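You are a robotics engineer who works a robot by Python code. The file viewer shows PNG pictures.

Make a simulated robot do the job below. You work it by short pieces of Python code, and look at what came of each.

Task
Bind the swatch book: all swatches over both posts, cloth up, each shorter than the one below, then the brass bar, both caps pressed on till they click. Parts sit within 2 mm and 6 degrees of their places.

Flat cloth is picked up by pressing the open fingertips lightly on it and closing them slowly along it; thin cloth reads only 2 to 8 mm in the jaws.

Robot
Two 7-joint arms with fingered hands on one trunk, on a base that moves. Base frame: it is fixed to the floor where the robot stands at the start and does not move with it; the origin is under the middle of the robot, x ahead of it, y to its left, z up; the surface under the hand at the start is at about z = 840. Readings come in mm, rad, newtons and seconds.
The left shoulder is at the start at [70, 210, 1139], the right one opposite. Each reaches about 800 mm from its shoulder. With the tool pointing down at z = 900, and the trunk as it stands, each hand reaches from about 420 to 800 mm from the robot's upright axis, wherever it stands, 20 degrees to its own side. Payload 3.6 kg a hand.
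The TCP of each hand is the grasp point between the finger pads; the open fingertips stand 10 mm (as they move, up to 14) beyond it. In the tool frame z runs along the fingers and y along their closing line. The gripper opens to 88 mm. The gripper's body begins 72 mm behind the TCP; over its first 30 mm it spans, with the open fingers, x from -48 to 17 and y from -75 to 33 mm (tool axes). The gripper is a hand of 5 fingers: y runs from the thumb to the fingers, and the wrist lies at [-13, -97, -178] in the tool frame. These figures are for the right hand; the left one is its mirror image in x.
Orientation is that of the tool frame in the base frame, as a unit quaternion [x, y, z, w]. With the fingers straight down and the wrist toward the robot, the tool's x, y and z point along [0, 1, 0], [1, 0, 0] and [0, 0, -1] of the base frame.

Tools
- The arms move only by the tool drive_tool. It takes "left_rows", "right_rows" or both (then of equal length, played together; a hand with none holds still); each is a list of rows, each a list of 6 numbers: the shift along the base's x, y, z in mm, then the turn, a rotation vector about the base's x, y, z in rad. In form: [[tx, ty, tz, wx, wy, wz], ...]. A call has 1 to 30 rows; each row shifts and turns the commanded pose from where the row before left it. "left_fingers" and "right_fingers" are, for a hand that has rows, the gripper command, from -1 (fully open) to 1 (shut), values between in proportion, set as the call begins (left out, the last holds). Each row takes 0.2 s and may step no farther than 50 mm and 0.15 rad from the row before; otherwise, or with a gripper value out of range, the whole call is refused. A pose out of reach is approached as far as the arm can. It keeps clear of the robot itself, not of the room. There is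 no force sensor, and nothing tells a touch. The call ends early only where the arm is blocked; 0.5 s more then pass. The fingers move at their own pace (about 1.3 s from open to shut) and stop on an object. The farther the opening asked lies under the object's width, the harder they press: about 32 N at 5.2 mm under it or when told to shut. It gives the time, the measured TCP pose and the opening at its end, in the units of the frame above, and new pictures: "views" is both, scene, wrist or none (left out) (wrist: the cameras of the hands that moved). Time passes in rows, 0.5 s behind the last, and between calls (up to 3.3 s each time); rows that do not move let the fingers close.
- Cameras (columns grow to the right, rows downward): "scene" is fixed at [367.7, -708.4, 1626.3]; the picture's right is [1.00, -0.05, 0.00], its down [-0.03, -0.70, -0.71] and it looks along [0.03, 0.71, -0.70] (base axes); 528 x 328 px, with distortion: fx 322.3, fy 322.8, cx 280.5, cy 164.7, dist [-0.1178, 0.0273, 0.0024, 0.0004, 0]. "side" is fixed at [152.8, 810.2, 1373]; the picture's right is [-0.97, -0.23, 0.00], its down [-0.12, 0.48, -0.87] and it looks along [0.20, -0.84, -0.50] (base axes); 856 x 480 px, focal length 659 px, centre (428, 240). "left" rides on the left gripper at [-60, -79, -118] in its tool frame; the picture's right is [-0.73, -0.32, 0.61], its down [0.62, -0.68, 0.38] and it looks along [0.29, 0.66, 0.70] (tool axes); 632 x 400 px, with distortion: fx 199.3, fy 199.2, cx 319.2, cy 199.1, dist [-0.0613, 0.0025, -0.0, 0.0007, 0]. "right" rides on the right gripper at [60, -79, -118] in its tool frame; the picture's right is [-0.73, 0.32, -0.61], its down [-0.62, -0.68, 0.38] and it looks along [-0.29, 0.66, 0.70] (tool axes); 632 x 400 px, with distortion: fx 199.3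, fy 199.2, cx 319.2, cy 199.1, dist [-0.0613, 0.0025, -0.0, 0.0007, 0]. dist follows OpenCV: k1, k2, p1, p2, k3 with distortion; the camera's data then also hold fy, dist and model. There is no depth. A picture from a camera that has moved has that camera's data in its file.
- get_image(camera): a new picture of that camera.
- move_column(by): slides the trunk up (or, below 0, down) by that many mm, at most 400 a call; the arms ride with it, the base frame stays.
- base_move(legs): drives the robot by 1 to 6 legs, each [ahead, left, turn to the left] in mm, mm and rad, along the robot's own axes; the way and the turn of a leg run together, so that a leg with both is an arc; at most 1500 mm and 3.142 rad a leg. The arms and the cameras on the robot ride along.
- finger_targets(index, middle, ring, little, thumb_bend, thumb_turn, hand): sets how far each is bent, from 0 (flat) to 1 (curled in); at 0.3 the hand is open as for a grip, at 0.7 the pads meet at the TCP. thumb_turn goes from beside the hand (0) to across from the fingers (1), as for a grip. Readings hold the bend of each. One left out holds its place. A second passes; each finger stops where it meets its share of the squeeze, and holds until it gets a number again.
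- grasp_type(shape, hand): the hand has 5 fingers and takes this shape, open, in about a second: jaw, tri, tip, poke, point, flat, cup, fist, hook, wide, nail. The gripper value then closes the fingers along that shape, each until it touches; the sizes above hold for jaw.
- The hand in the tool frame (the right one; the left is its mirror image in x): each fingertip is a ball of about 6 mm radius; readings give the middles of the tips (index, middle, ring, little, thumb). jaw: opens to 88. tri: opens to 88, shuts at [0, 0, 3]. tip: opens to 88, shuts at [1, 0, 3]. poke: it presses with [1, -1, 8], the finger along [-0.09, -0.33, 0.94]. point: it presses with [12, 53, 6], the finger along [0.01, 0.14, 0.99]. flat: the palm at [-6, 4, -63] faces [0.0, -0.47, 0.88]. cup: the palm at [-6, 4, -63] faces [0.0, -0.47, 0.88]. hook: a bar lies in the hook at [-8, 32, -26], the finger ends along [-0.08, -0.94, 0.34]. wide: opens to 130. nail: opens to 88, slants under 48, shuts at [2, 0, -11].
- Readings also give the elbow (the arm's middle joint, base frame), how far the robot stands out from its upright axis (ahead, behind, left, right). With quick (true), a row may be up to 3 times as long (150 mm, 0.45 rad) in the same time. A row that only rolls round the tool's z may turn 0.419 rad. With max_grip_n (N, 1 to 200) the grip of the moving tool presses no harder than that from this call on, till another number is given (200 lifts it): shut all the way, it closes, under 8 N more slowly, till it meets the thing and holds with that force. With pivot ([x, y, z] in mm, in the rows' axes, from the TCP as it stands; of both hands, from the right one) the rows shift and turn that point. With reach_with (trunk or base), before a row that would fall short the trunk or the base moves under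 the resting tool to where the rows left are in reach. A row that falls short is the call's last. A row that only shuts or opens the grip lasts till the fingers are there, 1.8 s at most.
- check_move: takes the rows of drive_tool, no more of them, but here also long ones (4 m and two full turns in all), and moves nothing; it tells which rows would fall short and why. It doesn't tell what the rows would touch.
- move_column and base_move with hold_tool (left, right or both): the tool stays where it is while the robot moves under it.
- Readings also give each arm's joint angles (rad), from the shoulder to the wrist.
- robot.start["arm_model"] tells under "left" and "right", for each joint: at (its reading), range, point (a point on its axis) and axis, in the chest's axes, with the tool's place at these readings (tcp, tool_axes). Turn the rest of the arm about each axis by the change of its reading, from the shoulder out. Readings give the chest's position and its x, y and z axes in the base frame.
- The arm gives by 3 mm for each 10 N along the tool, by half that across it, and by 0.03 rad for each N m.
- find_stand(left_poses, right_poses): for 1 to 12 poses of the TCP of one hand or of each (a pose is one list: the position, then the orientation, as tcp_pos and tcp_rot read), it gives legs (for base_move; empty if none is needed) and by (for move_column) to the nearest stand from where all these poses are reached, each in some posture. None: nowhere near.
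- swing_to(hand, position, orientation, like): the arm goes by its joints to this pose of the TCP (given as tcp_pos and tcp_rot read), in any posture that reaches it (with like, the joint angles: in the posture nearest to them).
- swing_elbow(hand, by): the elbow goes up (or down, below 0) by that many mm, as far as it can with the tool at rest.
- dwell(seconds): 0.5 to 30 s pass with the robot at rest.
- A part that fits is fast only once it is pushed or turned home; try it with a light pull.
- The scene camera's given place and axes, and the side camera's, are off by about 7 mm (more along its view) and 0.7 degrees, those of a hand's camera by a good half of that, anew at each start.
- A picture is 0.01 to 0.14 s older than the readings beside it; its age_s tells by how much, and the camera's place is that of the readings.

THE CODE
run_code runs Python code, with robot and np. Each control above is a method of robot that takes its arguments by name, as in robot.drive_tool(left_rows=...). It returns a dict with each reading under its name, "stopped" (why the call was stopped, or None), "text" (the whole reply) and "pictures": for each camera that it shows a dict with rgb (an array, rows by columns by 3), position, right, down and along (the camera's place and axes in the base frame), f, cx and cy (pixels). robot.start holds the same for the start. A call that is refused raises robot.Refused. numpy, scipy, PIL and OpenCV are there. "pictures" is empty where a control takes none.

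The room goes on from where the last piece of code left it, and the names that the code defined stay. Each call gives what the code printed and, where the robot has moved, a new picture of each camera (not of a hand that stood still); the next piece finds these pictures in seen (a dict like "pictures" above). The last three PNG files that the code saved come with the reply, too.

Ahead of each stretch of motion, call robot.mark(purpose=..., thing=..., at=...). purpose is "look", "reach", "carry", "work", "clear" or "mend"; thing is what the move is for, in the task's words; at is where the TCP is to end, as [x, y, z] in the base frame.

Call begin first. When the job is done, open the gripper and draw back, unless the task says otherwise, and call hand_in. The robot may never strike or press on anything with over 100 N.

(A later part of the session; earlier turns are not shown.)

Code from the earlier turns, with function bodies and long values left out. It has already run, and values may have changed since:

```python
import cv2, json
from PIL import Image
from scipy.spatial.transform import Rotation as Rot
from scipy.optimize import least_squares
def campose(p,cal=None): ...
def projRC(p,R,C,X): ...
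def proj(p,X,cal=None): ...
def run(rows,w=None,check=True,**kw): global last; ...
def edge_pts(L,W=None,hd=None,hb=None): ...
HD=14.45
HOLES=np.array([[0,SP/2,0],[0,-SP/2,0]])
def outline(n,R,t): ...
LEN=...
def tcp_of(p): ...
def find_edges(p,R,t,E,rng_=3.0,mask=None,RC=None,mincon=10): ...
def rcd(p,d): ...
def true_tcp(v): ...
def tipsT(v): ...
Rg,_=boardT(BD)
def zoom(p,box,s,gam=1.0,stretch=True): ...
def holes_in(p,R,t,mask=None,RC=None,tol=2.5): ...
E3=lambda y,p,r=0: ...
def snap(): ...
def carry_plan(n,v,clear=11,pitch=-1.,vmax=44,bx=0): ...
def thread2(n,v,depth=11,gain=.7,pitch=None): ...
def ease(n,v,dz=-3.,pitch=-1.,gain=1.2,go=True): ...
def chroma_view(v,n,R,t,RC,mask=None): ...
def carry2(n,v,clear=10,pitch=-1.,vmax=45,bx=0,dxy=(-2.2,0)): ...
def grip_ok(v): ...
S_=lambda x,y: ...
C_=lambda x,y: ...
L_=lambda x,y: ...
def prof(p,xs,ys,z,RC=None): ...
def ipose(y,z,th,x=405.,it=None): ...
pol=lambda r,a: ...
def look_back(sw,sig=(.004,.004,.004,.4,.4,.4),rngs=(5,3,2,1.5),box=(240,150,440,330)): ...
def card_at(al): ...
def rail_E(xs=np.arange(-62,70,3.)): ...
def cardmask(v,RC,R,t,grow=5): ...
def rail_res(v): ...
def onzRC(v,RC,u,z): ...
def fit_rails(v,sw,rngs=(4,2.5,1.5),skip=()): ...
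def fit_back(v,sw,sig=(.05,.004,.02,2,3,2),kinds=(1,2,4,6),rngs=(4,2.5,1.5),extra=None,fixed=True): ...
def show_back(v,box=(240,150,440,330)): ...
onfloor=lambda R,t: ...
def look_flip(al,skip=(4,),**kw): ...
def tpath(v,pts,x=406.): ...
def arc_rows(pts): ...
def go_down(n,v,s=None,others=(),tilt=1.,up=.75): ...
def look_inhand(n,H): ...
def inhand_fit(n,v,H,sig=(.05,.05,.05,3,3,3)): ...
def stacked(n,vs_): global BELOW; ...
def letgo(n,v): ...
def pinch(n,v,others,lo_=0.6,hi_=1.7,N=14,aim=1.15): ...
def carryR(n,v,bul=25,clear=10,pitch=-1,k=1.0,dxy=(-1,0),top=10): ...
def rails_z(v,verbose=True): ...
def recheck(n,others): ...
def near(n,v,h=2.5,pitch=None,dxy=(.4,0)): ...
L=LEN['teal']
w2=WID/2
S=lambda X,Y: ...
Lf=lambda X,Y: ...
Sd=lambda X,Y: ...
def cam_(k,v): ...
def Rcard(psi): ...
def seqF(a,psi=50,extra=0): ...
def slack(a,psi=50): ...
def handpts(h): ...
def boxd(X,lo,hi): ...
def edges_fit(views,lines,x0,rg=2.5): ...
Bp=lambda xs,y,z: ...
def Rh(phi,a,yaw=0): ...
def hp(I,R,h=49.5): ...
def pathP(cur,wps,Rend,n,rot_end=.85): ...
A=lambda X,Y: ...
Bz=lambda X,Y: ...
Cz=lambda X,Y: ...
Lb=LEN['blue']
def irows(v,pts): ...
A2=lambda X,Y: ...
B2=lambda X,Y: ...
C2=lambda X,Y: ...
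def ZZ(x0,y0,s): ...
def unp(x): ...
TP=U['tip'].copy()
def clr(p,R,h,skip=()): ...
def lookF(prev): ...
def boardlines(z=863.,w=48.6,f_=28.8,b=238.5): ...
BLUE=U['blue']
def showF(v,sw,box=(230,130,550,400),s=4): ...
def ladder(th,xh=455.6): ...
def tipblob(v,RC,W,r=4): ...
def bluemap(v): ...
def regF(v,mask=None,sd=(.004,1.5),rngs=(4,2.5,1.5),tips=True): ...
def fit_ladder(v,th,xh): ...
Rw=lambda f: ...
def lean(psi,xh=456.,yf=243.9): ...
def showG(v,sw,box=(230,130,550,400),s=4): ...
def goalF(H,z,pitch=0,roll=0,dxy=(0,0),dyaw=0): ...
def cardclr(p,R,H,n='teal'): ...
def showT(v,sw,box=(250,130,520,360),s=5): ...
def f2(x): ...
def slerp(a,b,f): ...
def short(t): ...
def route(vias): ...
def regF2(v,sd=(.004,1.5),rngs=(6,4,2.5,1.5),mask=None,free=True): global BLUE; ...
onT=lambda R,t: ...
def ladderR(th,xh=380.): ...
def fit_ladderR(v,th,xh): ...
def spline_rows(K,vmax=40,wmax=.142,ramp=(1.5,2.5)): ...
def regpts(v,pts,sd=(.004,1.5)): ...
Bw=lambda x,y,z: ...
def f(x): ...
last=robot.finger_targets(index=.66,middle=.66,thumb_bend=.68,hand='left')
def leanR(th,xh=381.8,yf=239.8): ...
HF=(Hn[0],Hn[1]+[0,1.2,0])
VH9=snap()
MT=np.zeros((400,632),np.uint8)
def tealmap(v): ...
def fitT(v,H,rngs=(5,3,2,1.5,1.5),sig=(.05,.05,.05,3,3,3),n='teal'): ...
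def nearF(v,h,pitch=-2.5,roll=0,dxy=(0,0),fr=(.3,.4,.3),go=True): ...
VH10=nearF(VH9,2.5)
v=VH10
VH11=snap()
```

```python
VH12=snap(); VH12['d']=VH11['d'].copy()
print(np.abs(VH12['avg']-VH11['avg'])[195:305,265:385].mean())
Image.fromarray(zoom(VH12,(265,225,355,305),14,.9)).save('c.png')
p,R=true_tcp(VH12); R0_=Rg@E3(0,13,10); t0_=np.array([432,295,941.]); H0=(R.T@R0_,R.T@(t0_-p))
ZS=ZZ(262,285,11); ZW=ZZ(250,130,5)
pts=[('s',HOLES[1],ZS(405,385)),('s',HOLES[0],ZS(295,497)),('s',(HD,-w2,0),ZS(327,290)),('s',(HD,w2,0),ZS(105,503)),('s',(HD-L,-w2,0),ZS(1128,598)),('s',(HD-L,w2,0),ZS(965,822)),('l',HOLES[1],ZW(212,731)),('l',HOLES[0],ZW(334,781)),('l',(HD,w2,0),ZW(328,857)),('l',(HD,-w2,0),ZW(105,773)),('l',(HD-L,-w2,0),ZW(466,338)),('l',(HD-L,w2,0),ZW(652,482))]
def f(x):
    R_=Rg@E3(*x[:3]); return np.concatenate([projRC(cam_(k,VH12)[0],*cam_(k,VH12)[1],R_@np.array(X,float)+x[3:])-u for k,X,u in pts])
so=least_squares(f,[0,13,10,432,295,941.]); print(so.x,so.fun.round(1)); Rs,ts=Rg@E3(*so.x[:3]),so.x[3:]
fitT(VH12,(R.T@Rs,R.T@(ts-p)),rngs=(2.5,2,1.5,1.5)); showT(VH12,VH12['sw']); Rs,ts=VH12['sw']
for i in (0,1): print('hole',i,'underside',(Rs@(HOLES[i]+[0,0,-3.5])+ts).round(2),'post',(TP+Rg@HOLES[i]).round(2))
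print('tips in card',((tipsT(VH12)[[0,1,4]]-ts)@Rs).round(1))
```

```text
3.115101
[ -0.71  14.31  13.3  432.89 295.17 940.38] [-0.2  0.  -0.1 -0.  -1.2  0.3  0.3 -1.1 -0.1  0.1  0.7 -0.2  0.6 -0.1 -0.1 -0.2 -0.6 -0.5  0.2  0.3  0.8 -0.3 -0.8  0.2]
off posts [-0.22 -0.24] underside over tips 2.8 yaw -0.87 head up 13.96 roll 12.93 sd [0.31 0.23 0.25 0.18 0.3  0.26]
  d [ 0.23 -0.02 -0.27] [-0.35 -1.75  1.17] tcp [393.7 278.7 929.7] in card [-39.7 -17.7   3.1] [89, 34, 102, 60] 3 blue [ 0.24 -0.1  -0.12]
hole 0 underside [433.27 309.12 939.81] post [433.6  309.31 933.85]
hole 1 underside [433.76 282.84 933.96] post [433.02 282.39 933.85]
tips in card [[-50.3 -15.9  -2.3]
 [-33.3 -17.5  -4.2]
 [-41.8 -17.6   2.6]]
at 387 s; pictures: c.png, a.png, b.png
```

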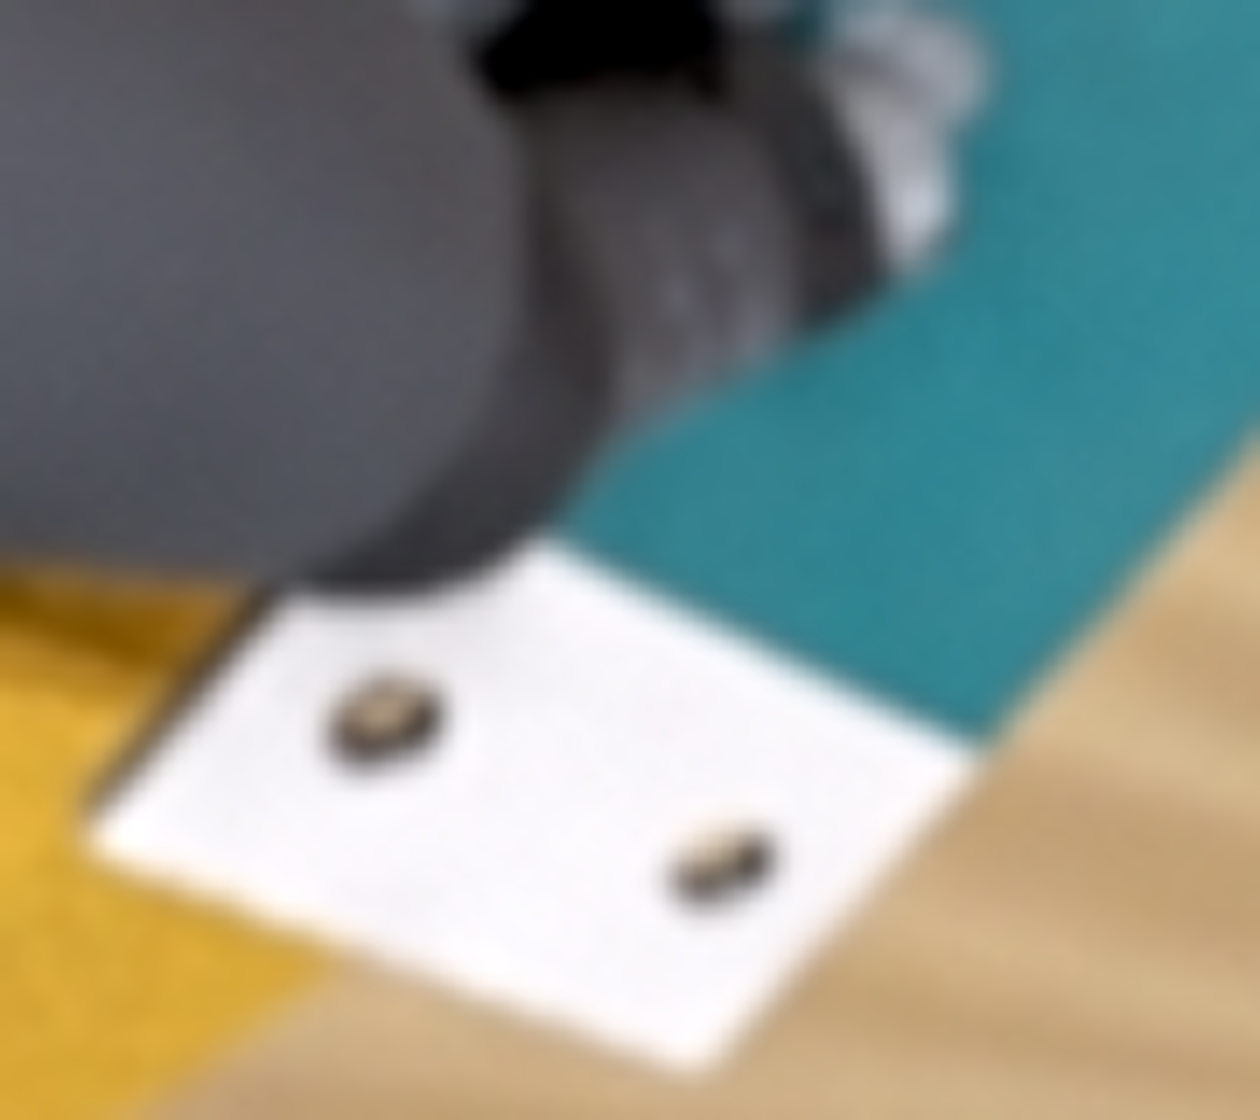

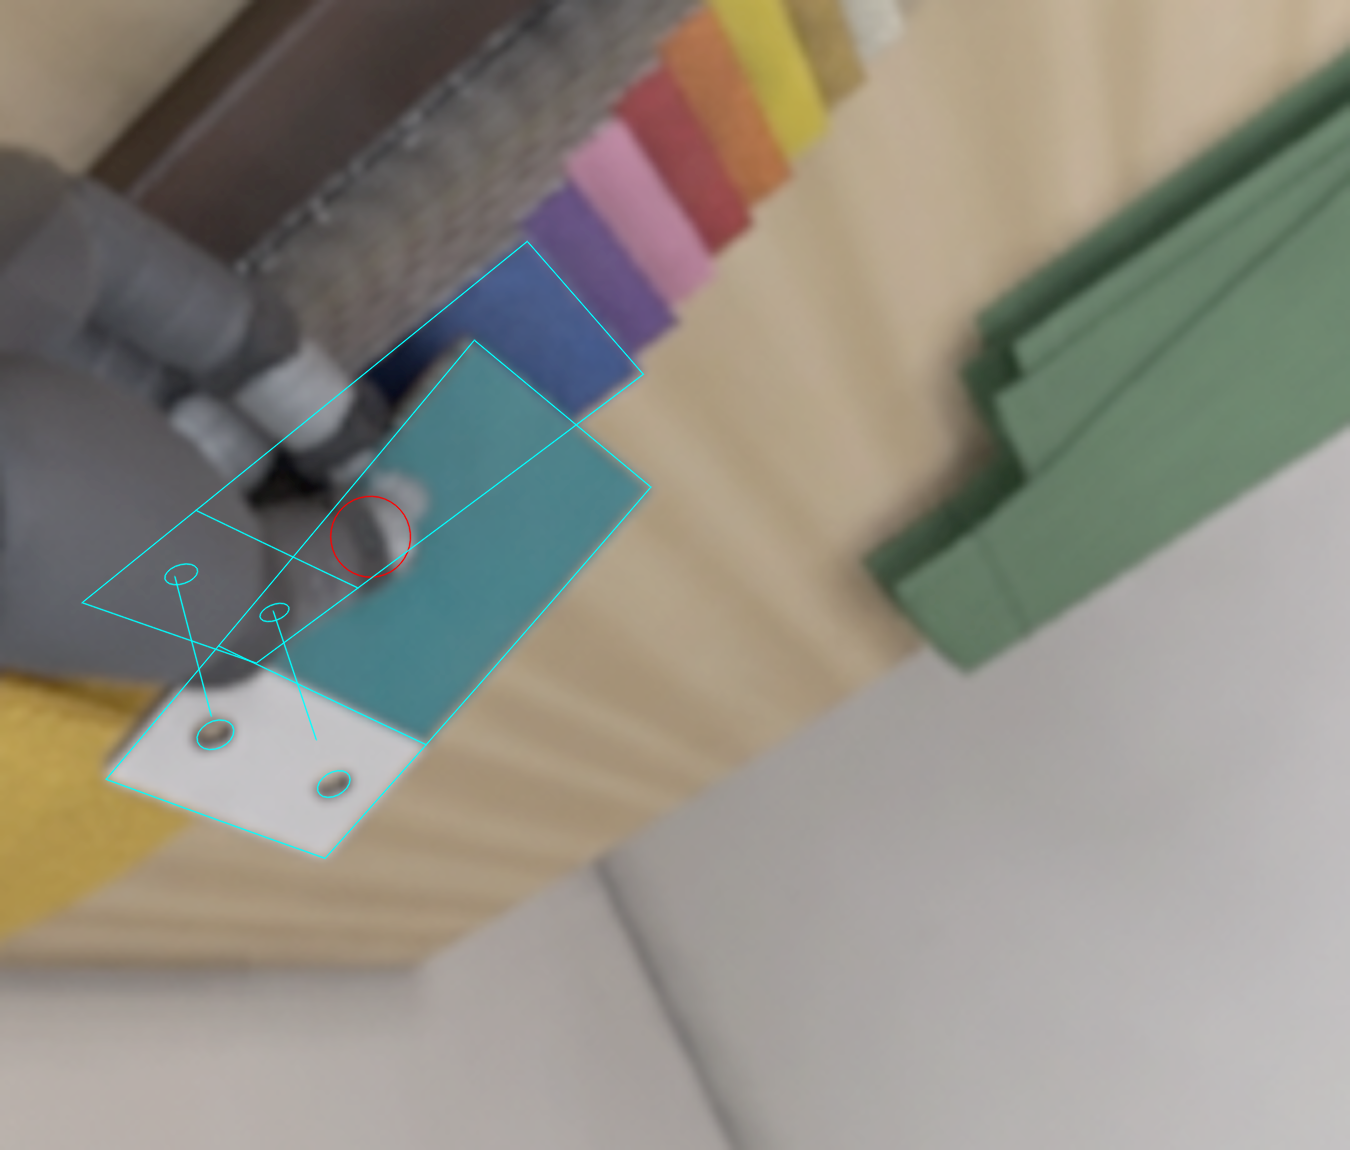

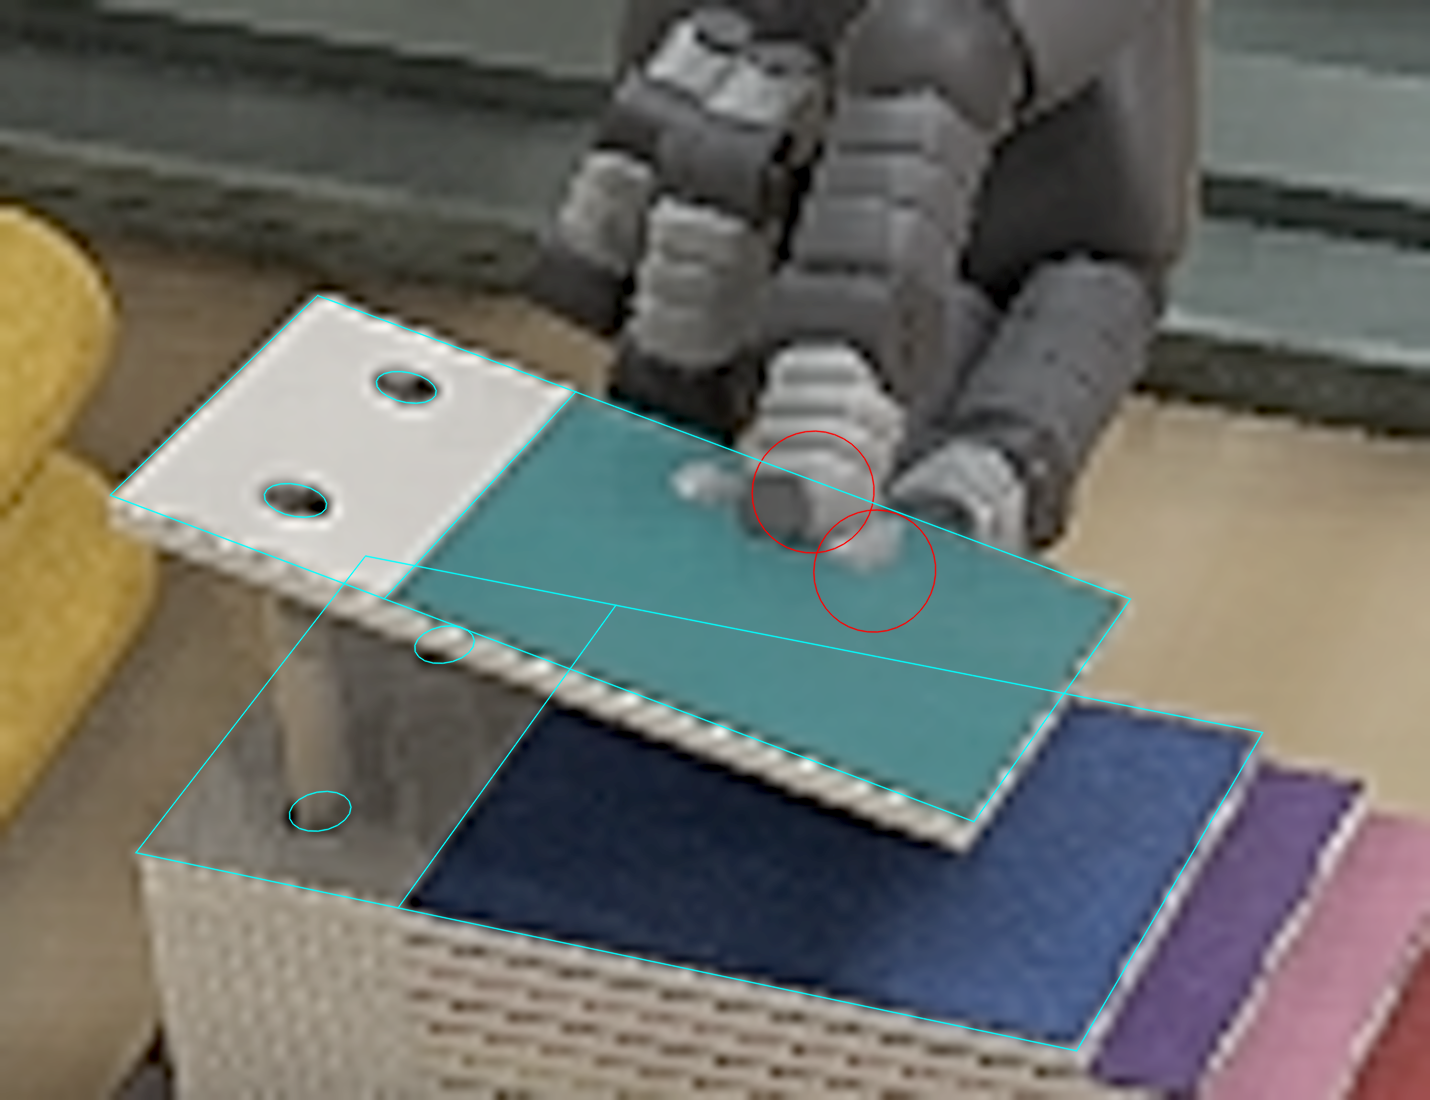

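```python
robot.mark(purpose='mend',thing='teal swatch',at=[393.,279.,940.])
run([[-.3,.2,4,0,0,0],[-.3,.3,4,0,0,0],[0,0,2.3,0,0,0]],max_grip_n=9); print(last['left_fingertips'],last['left_bend'])
v=VH12; VH13=snap(); VH13['d']=np.r_[v['d'][:3],(v['d'][3:]+np.array(last['left_tcp_pos'])+[0,0,1.]-tcp_of(VH13)[0])/2]; fitT(VH13,VH10['H'],rngs=(6,4,2.5,1.5,1.5),sig=(.08,.08,.05,3,3,3)); showT(VH13,VH13['sw'])
```

```text
t 388.3 None [393.4 279.7 938.2] yaw -92.23 tilt [88.05 -0.7 ] w 0.1 q [-1.02  2.27 -0.21  2.06  1.04 -1.15 -0.04] el [ 379.  165. 1329.] chest 1249.9
[[-6.5, 6.8, 3.1], [8.1, 5.1, 1.8], [21.2, -3.1, -54.5], [31.4, -3.4, -59.2], [-4.2, 2.5, 0.1]] [0.69, 0.71, 1.0, 1.0, 0.72, 1.0]
off posts [1.06 0.35] underside over tips 6.2 yaw -0.60 head up -0.61 roll 5.84 sd [0.47 0.31 0.41 0.26 0.43 0.36]
  d [ 0.29  0.05 -0.2 ] [-0.41 -3.45  3.08] tcp [393.3 278.3 941. ] in card [-40.5 -19.2  -1.1] [37, 36, 75, 68] 0 blue [ 0.01  0.05 -0.12]
at 388 s; pictures: scene, left, side, a.png, b.png
```

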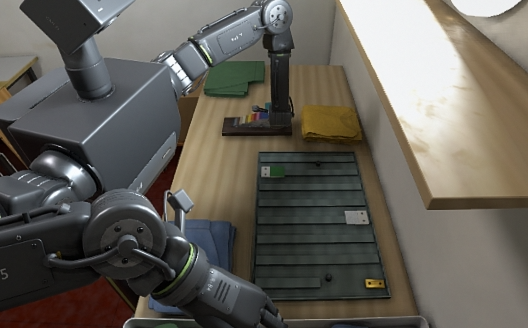

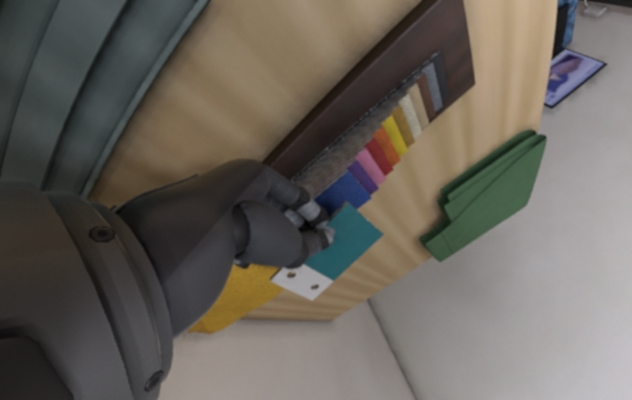

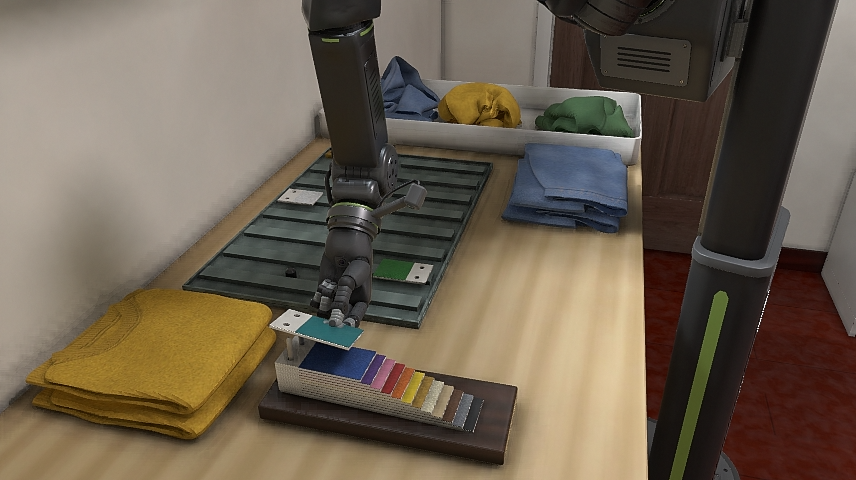

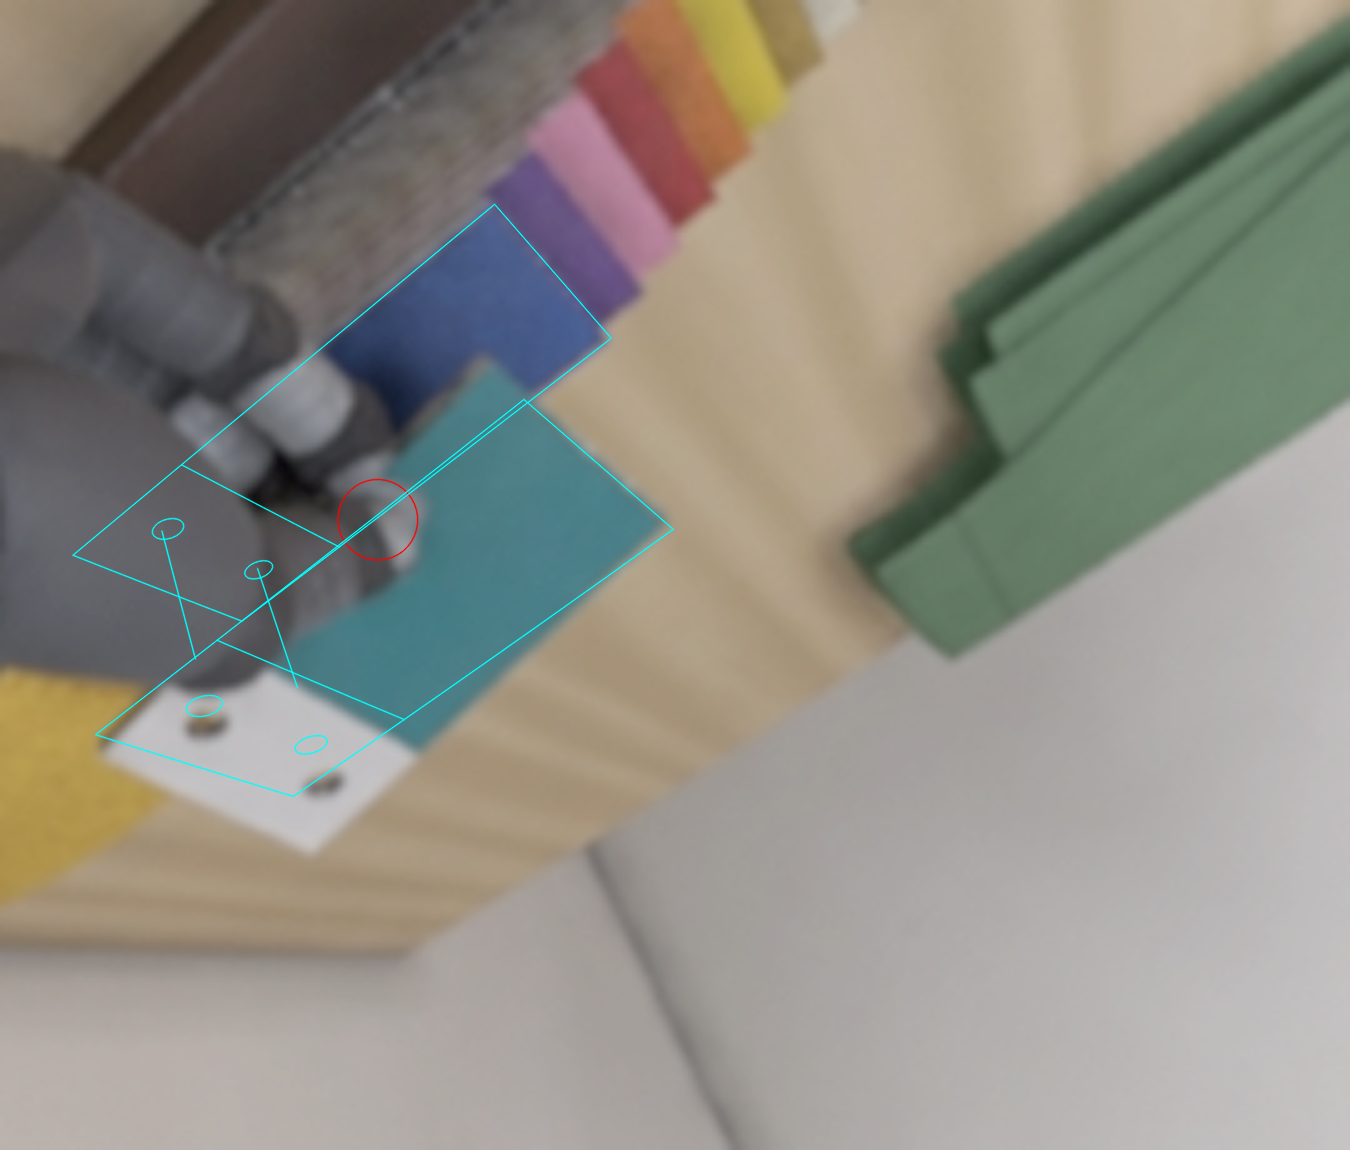

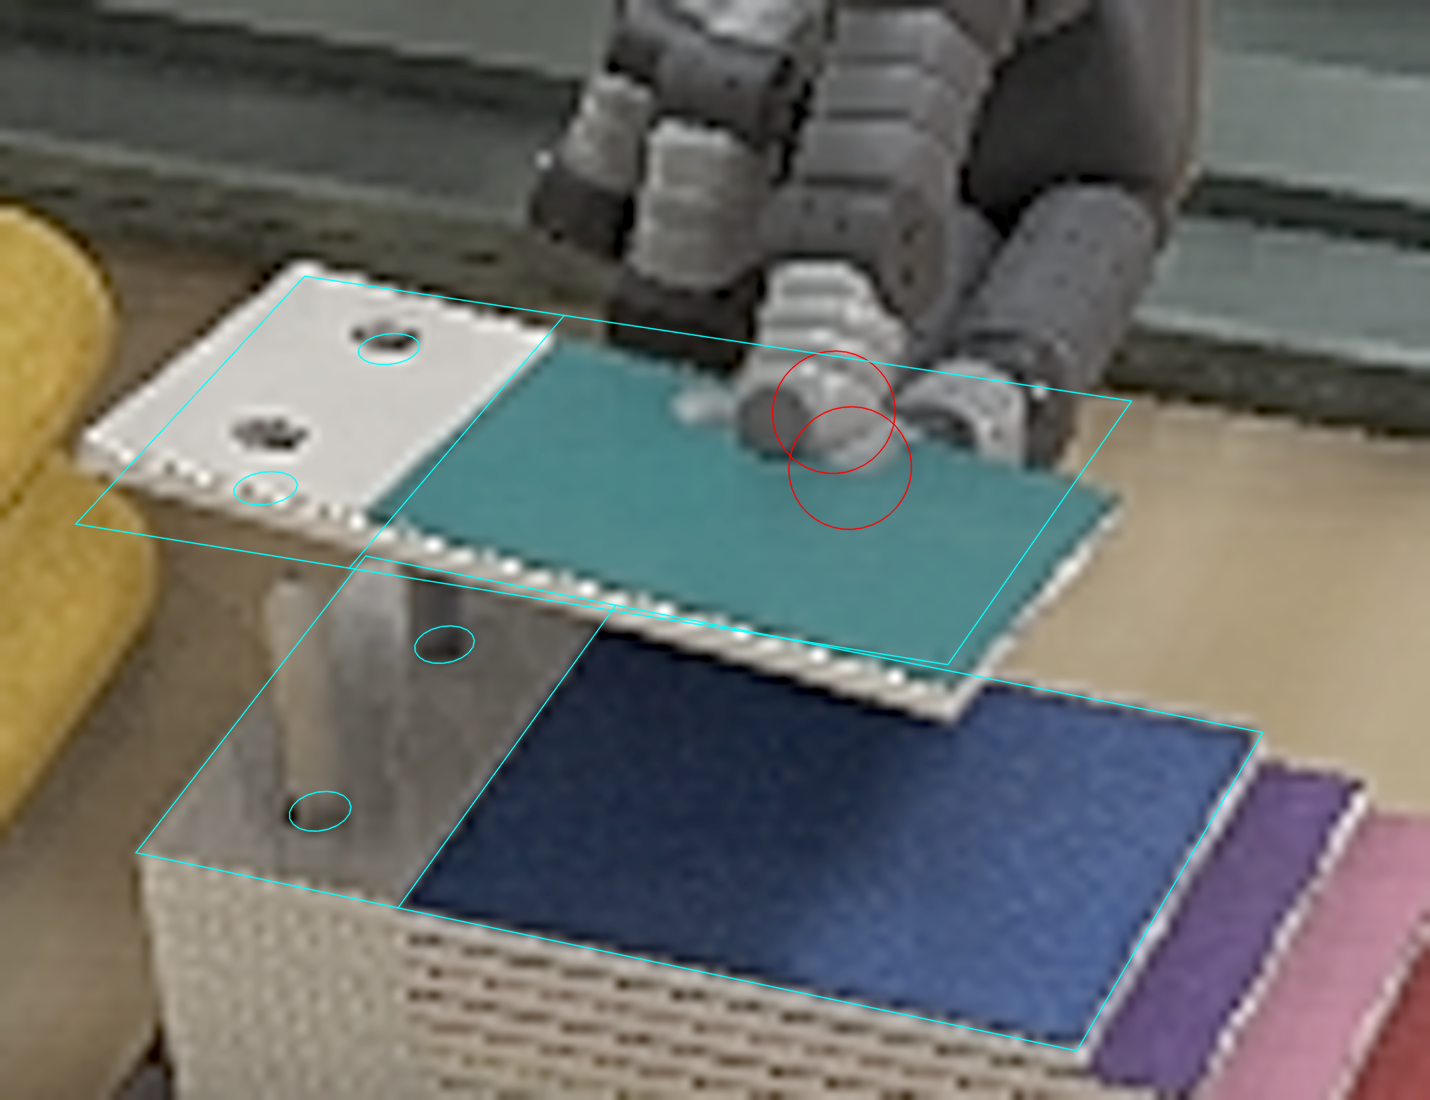

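```python
VH14=snap(); VH14['d']=np.r_[VH12['d'][:3],(VH12['d'][3:]+np.array(last['left_tcp_pos'])+[0,0,1.]-tcp_of(VH14)[0])/2]
print(np.abs(VH14['avg']-VH13['avg'])[195:305,265:385].mean())
p,R=true_tcp(VH14)
pts=[('s',HOLES[1],ZS(385,334)),('s',HOLES[0],ZS(270,433)),('s',(HD,-w2,0),ZS(300,258)),('s',(HD,w2,0),ZS(75,438)),('s',(HD-L,-w2,0),ZS(1122,494)),('s',(HD-L,w2,0),ZS(950,690)),('l',HOLES[1],ZW(205,724)),('l',HOLES[0],ZW(324,782)),('l',(HD,w2,0),ZW(313,856)),('l',(HD,-w2,0),ZW(102,757)),('l',(HD-L,-w2,0),ZW(487,360)),('l',(HD-L,w2,0),ZW(668,528))]
def f(x):
    R_=Rg@E3(*x[:3]); return np.concatenate([projRC(cam_(k,VH14)[0],*cam_(k,VH14)[1],R_@np.array(X,float)+x[3:])-u for k,X,u in pts])
so=least_squares(f,[0,13,10,432,295,945.]); print(so.x); Rs,ts=Rg@E3(*so.x[:3]),so.x[3:]
fitT(VH14,(R.T@Rs,R.T@(ts-p)),rngs=(2.5,2,1.5,1.5)); showT(VH14,VH14['sw']); Rs,ts=VH14['sw']
print('tips in card',((tipsT(VH14)[[0,1,4]]-ts)@Rs).round(1))
R_,t_=VH10['sw']; print('before',((tipsT(VH10)[[0,1,4]]-t_)@R_).round(1))
Image.fromarray(np.hstack([zoom(v_,(280,190,360,275),8,.7) for v_ in (VH10,VH14)])).save('c.png')
```

```text
0.53577435
[ -1.03   7.89  16.01 433.97 296.43 947.89]
off posts [0.74 1.11] underside over tips 10.4 yaw -0.78 head up 7.83 roll 15.61 sd [0.3  0.21 0.28 0.2  0.3  0.26]
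  d [ 0.22 -0.01 -0.35] [-1.07 -2.75  1.69] tcp [392.6 279.  939.6] in card [-41.3 -18.9   2.6] [89, 35, 101, 69] 2 blue [ 0.25 -0.21 -0.17]
tips in card [[-48.9 -17.8  -3.6]
 [-34.2 -18.9  -4.1]
 [-45.8 -19.5   0.9]]
before [[-46.3 -14.7  -6.4]
 [-30.6 -14.1  -7.4]
 [-39.3 -14.3   3.3]]
at 388 s; pictures: a.png, b.png, c.png
```

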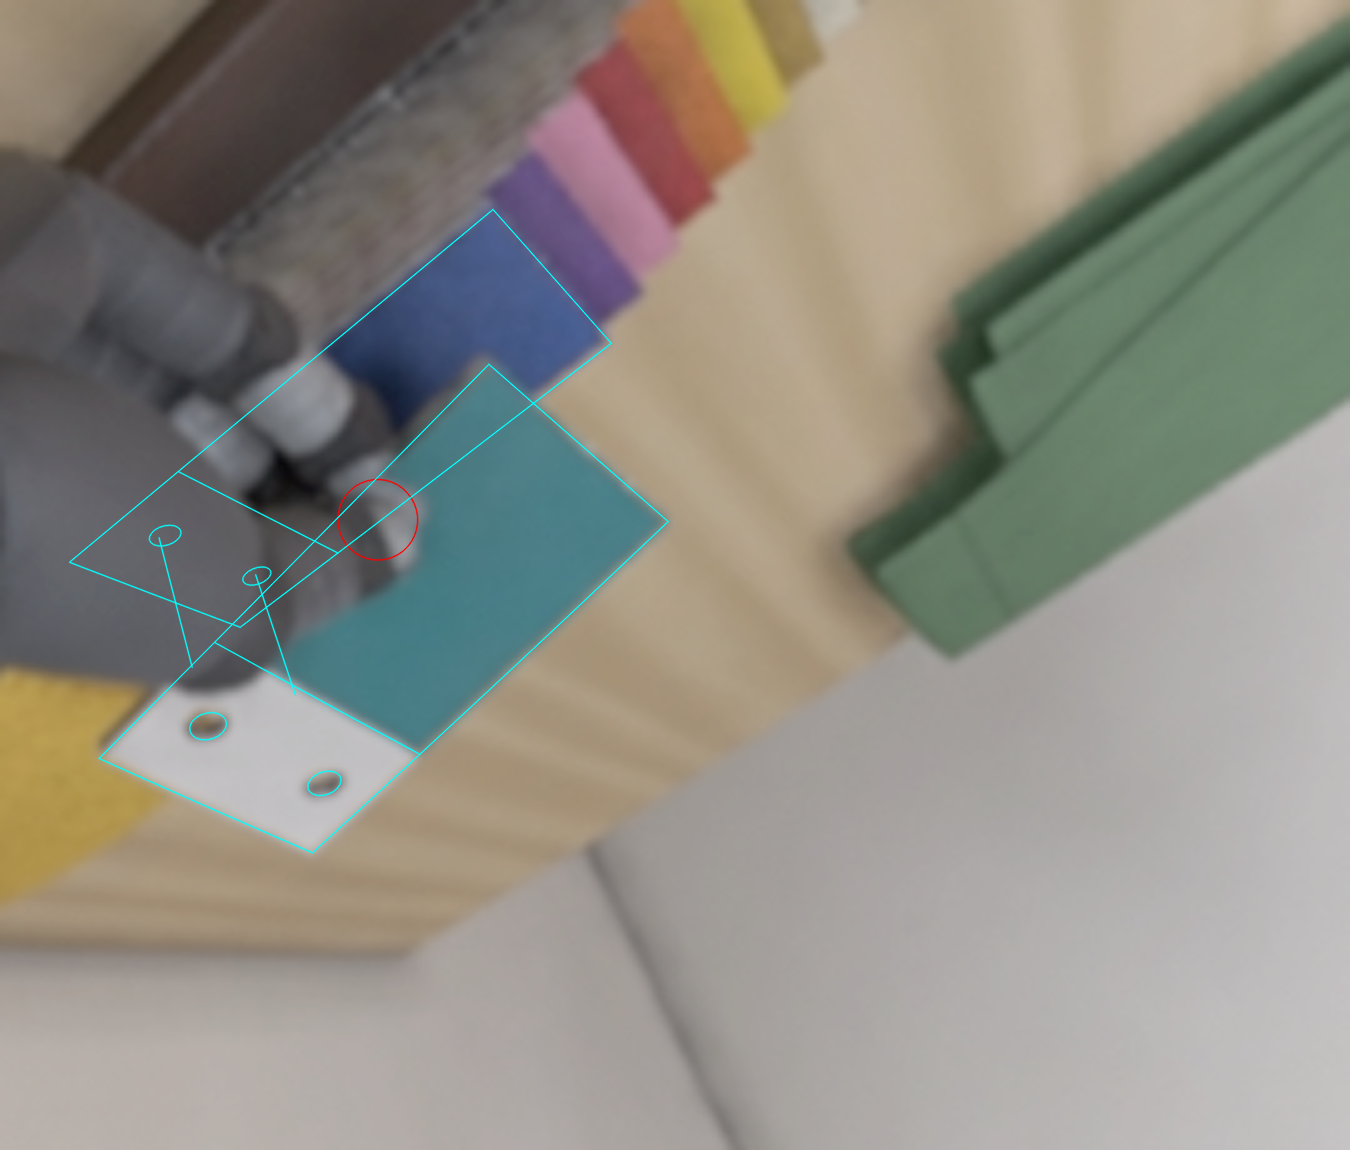

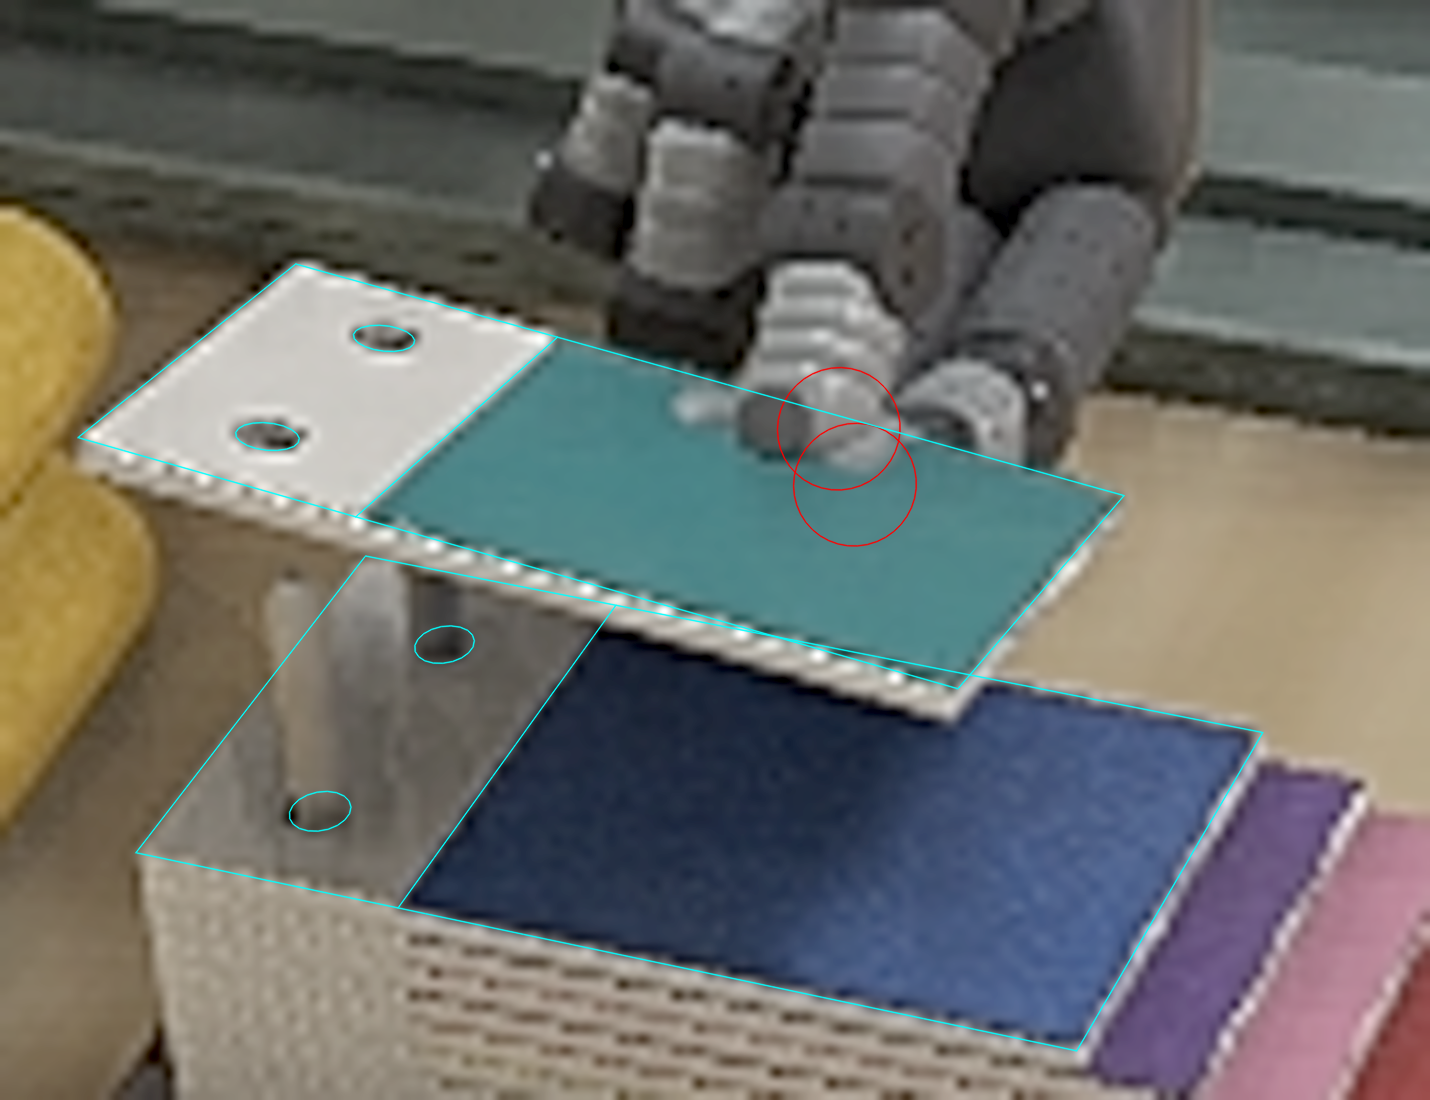

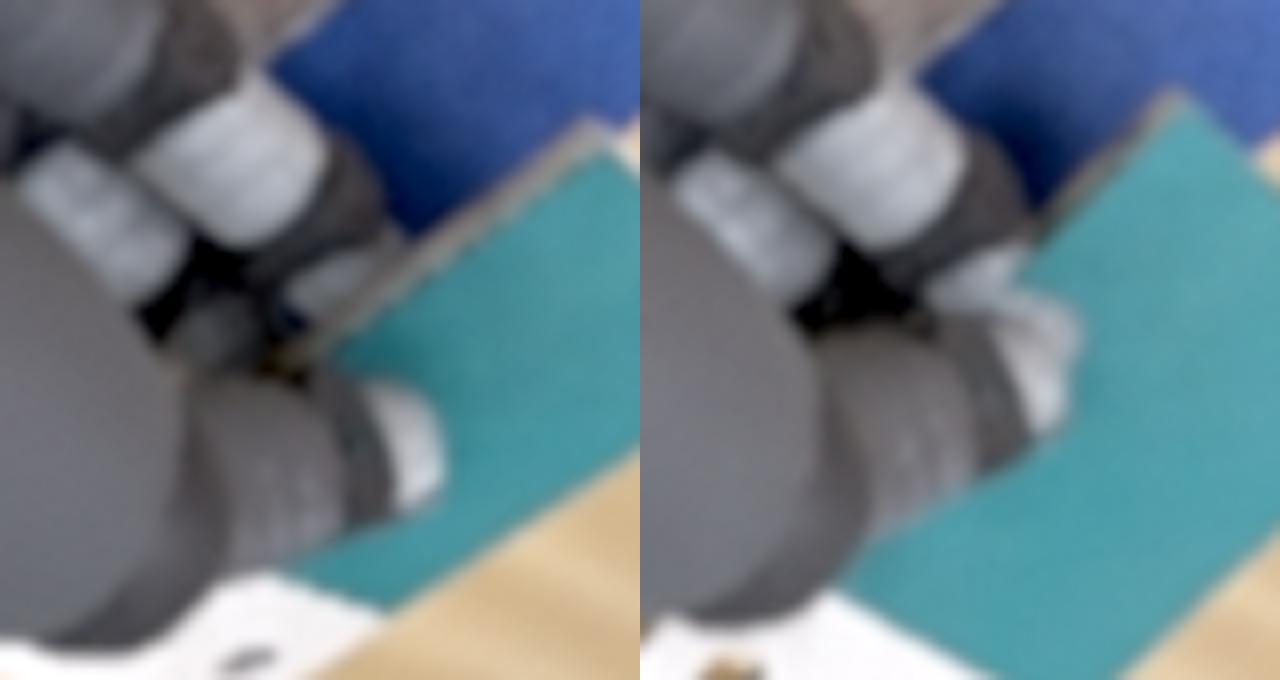

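```python
import inspect
print({k:v for k,v in last.items() if k not in ('pictures','text')})
showT(VH14,VH14['sw'])
Image.fromarray(VH14['vs']['rgb']).save('c.png')
```

```text
{'stopped': None, 't': 388.3, 'left_tcp_pos': [393.4, 279.7, 938.2], 'left_tcp_rot': [0.719, -0.014, -0.008, -0.695], 'left_gripper_width': 0.1, 'left_shape': 'tri', 'left_bend': [0.69, 0.71, 1.0, 1.0, 0.72, 1.0], 'left_fingertips': [[-6.5, 6.8, 3.1], [8.1, 5.1, 1.8], [21.2, -3.1, -54.5], [31.4, -3.4, -59.2], [-4.2, 2.5, 0.1]], 'left_joint angles': [-1.019, 2.271, -0.208, 2.056, 1.045, -1.147, -0.037], 'left_elbow': [378.8, 165.3, 1328.8], 'right_tcp_pos': [333.9, -565.8, 1208.1], 'right_tcp_rot': [0.81, 0.587, 0.0, 0.0], 'right_gripper_width': 87.7, 'right_shape': 'jaw', 'right_bend': [0.3, 0.3, 0.3, 0.3, 0.3, 0.97], 'right_fingertips': [[4.8, 49.4, 2.4], [-9.0, 49.8, 3.3], [-23.1, 50.1, -0.1], [-36.6, 48.0, -16.5], [-0.5, -49.7, 0.7]], 'right_joint angles': [-0.08, 2.159, 0.367, 2.279, 1.639, -0.962, 1.005], 'right_elbow': [-31.7, -656.4, 1426.2], "left joints allow a turn about the tool's z of": [0.524, -0.698], 'trunk travel left (down, up)': [-785.0, 155.0], 'robot x, y, heading': [5.2, -185.0, -0.317], 'stands out': [496.0, 267.0, 577.0, 538.0], 'chest position': [5.7, -184.8, 1249.9], 'chest axes': [[0.9507, -0.31, -0.0018], [0.31, 0.9507, -0.0003], [0.0018, -0.0003, 1.0]]}
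at 388 s; pictures: a.png, b.png, c.png
```

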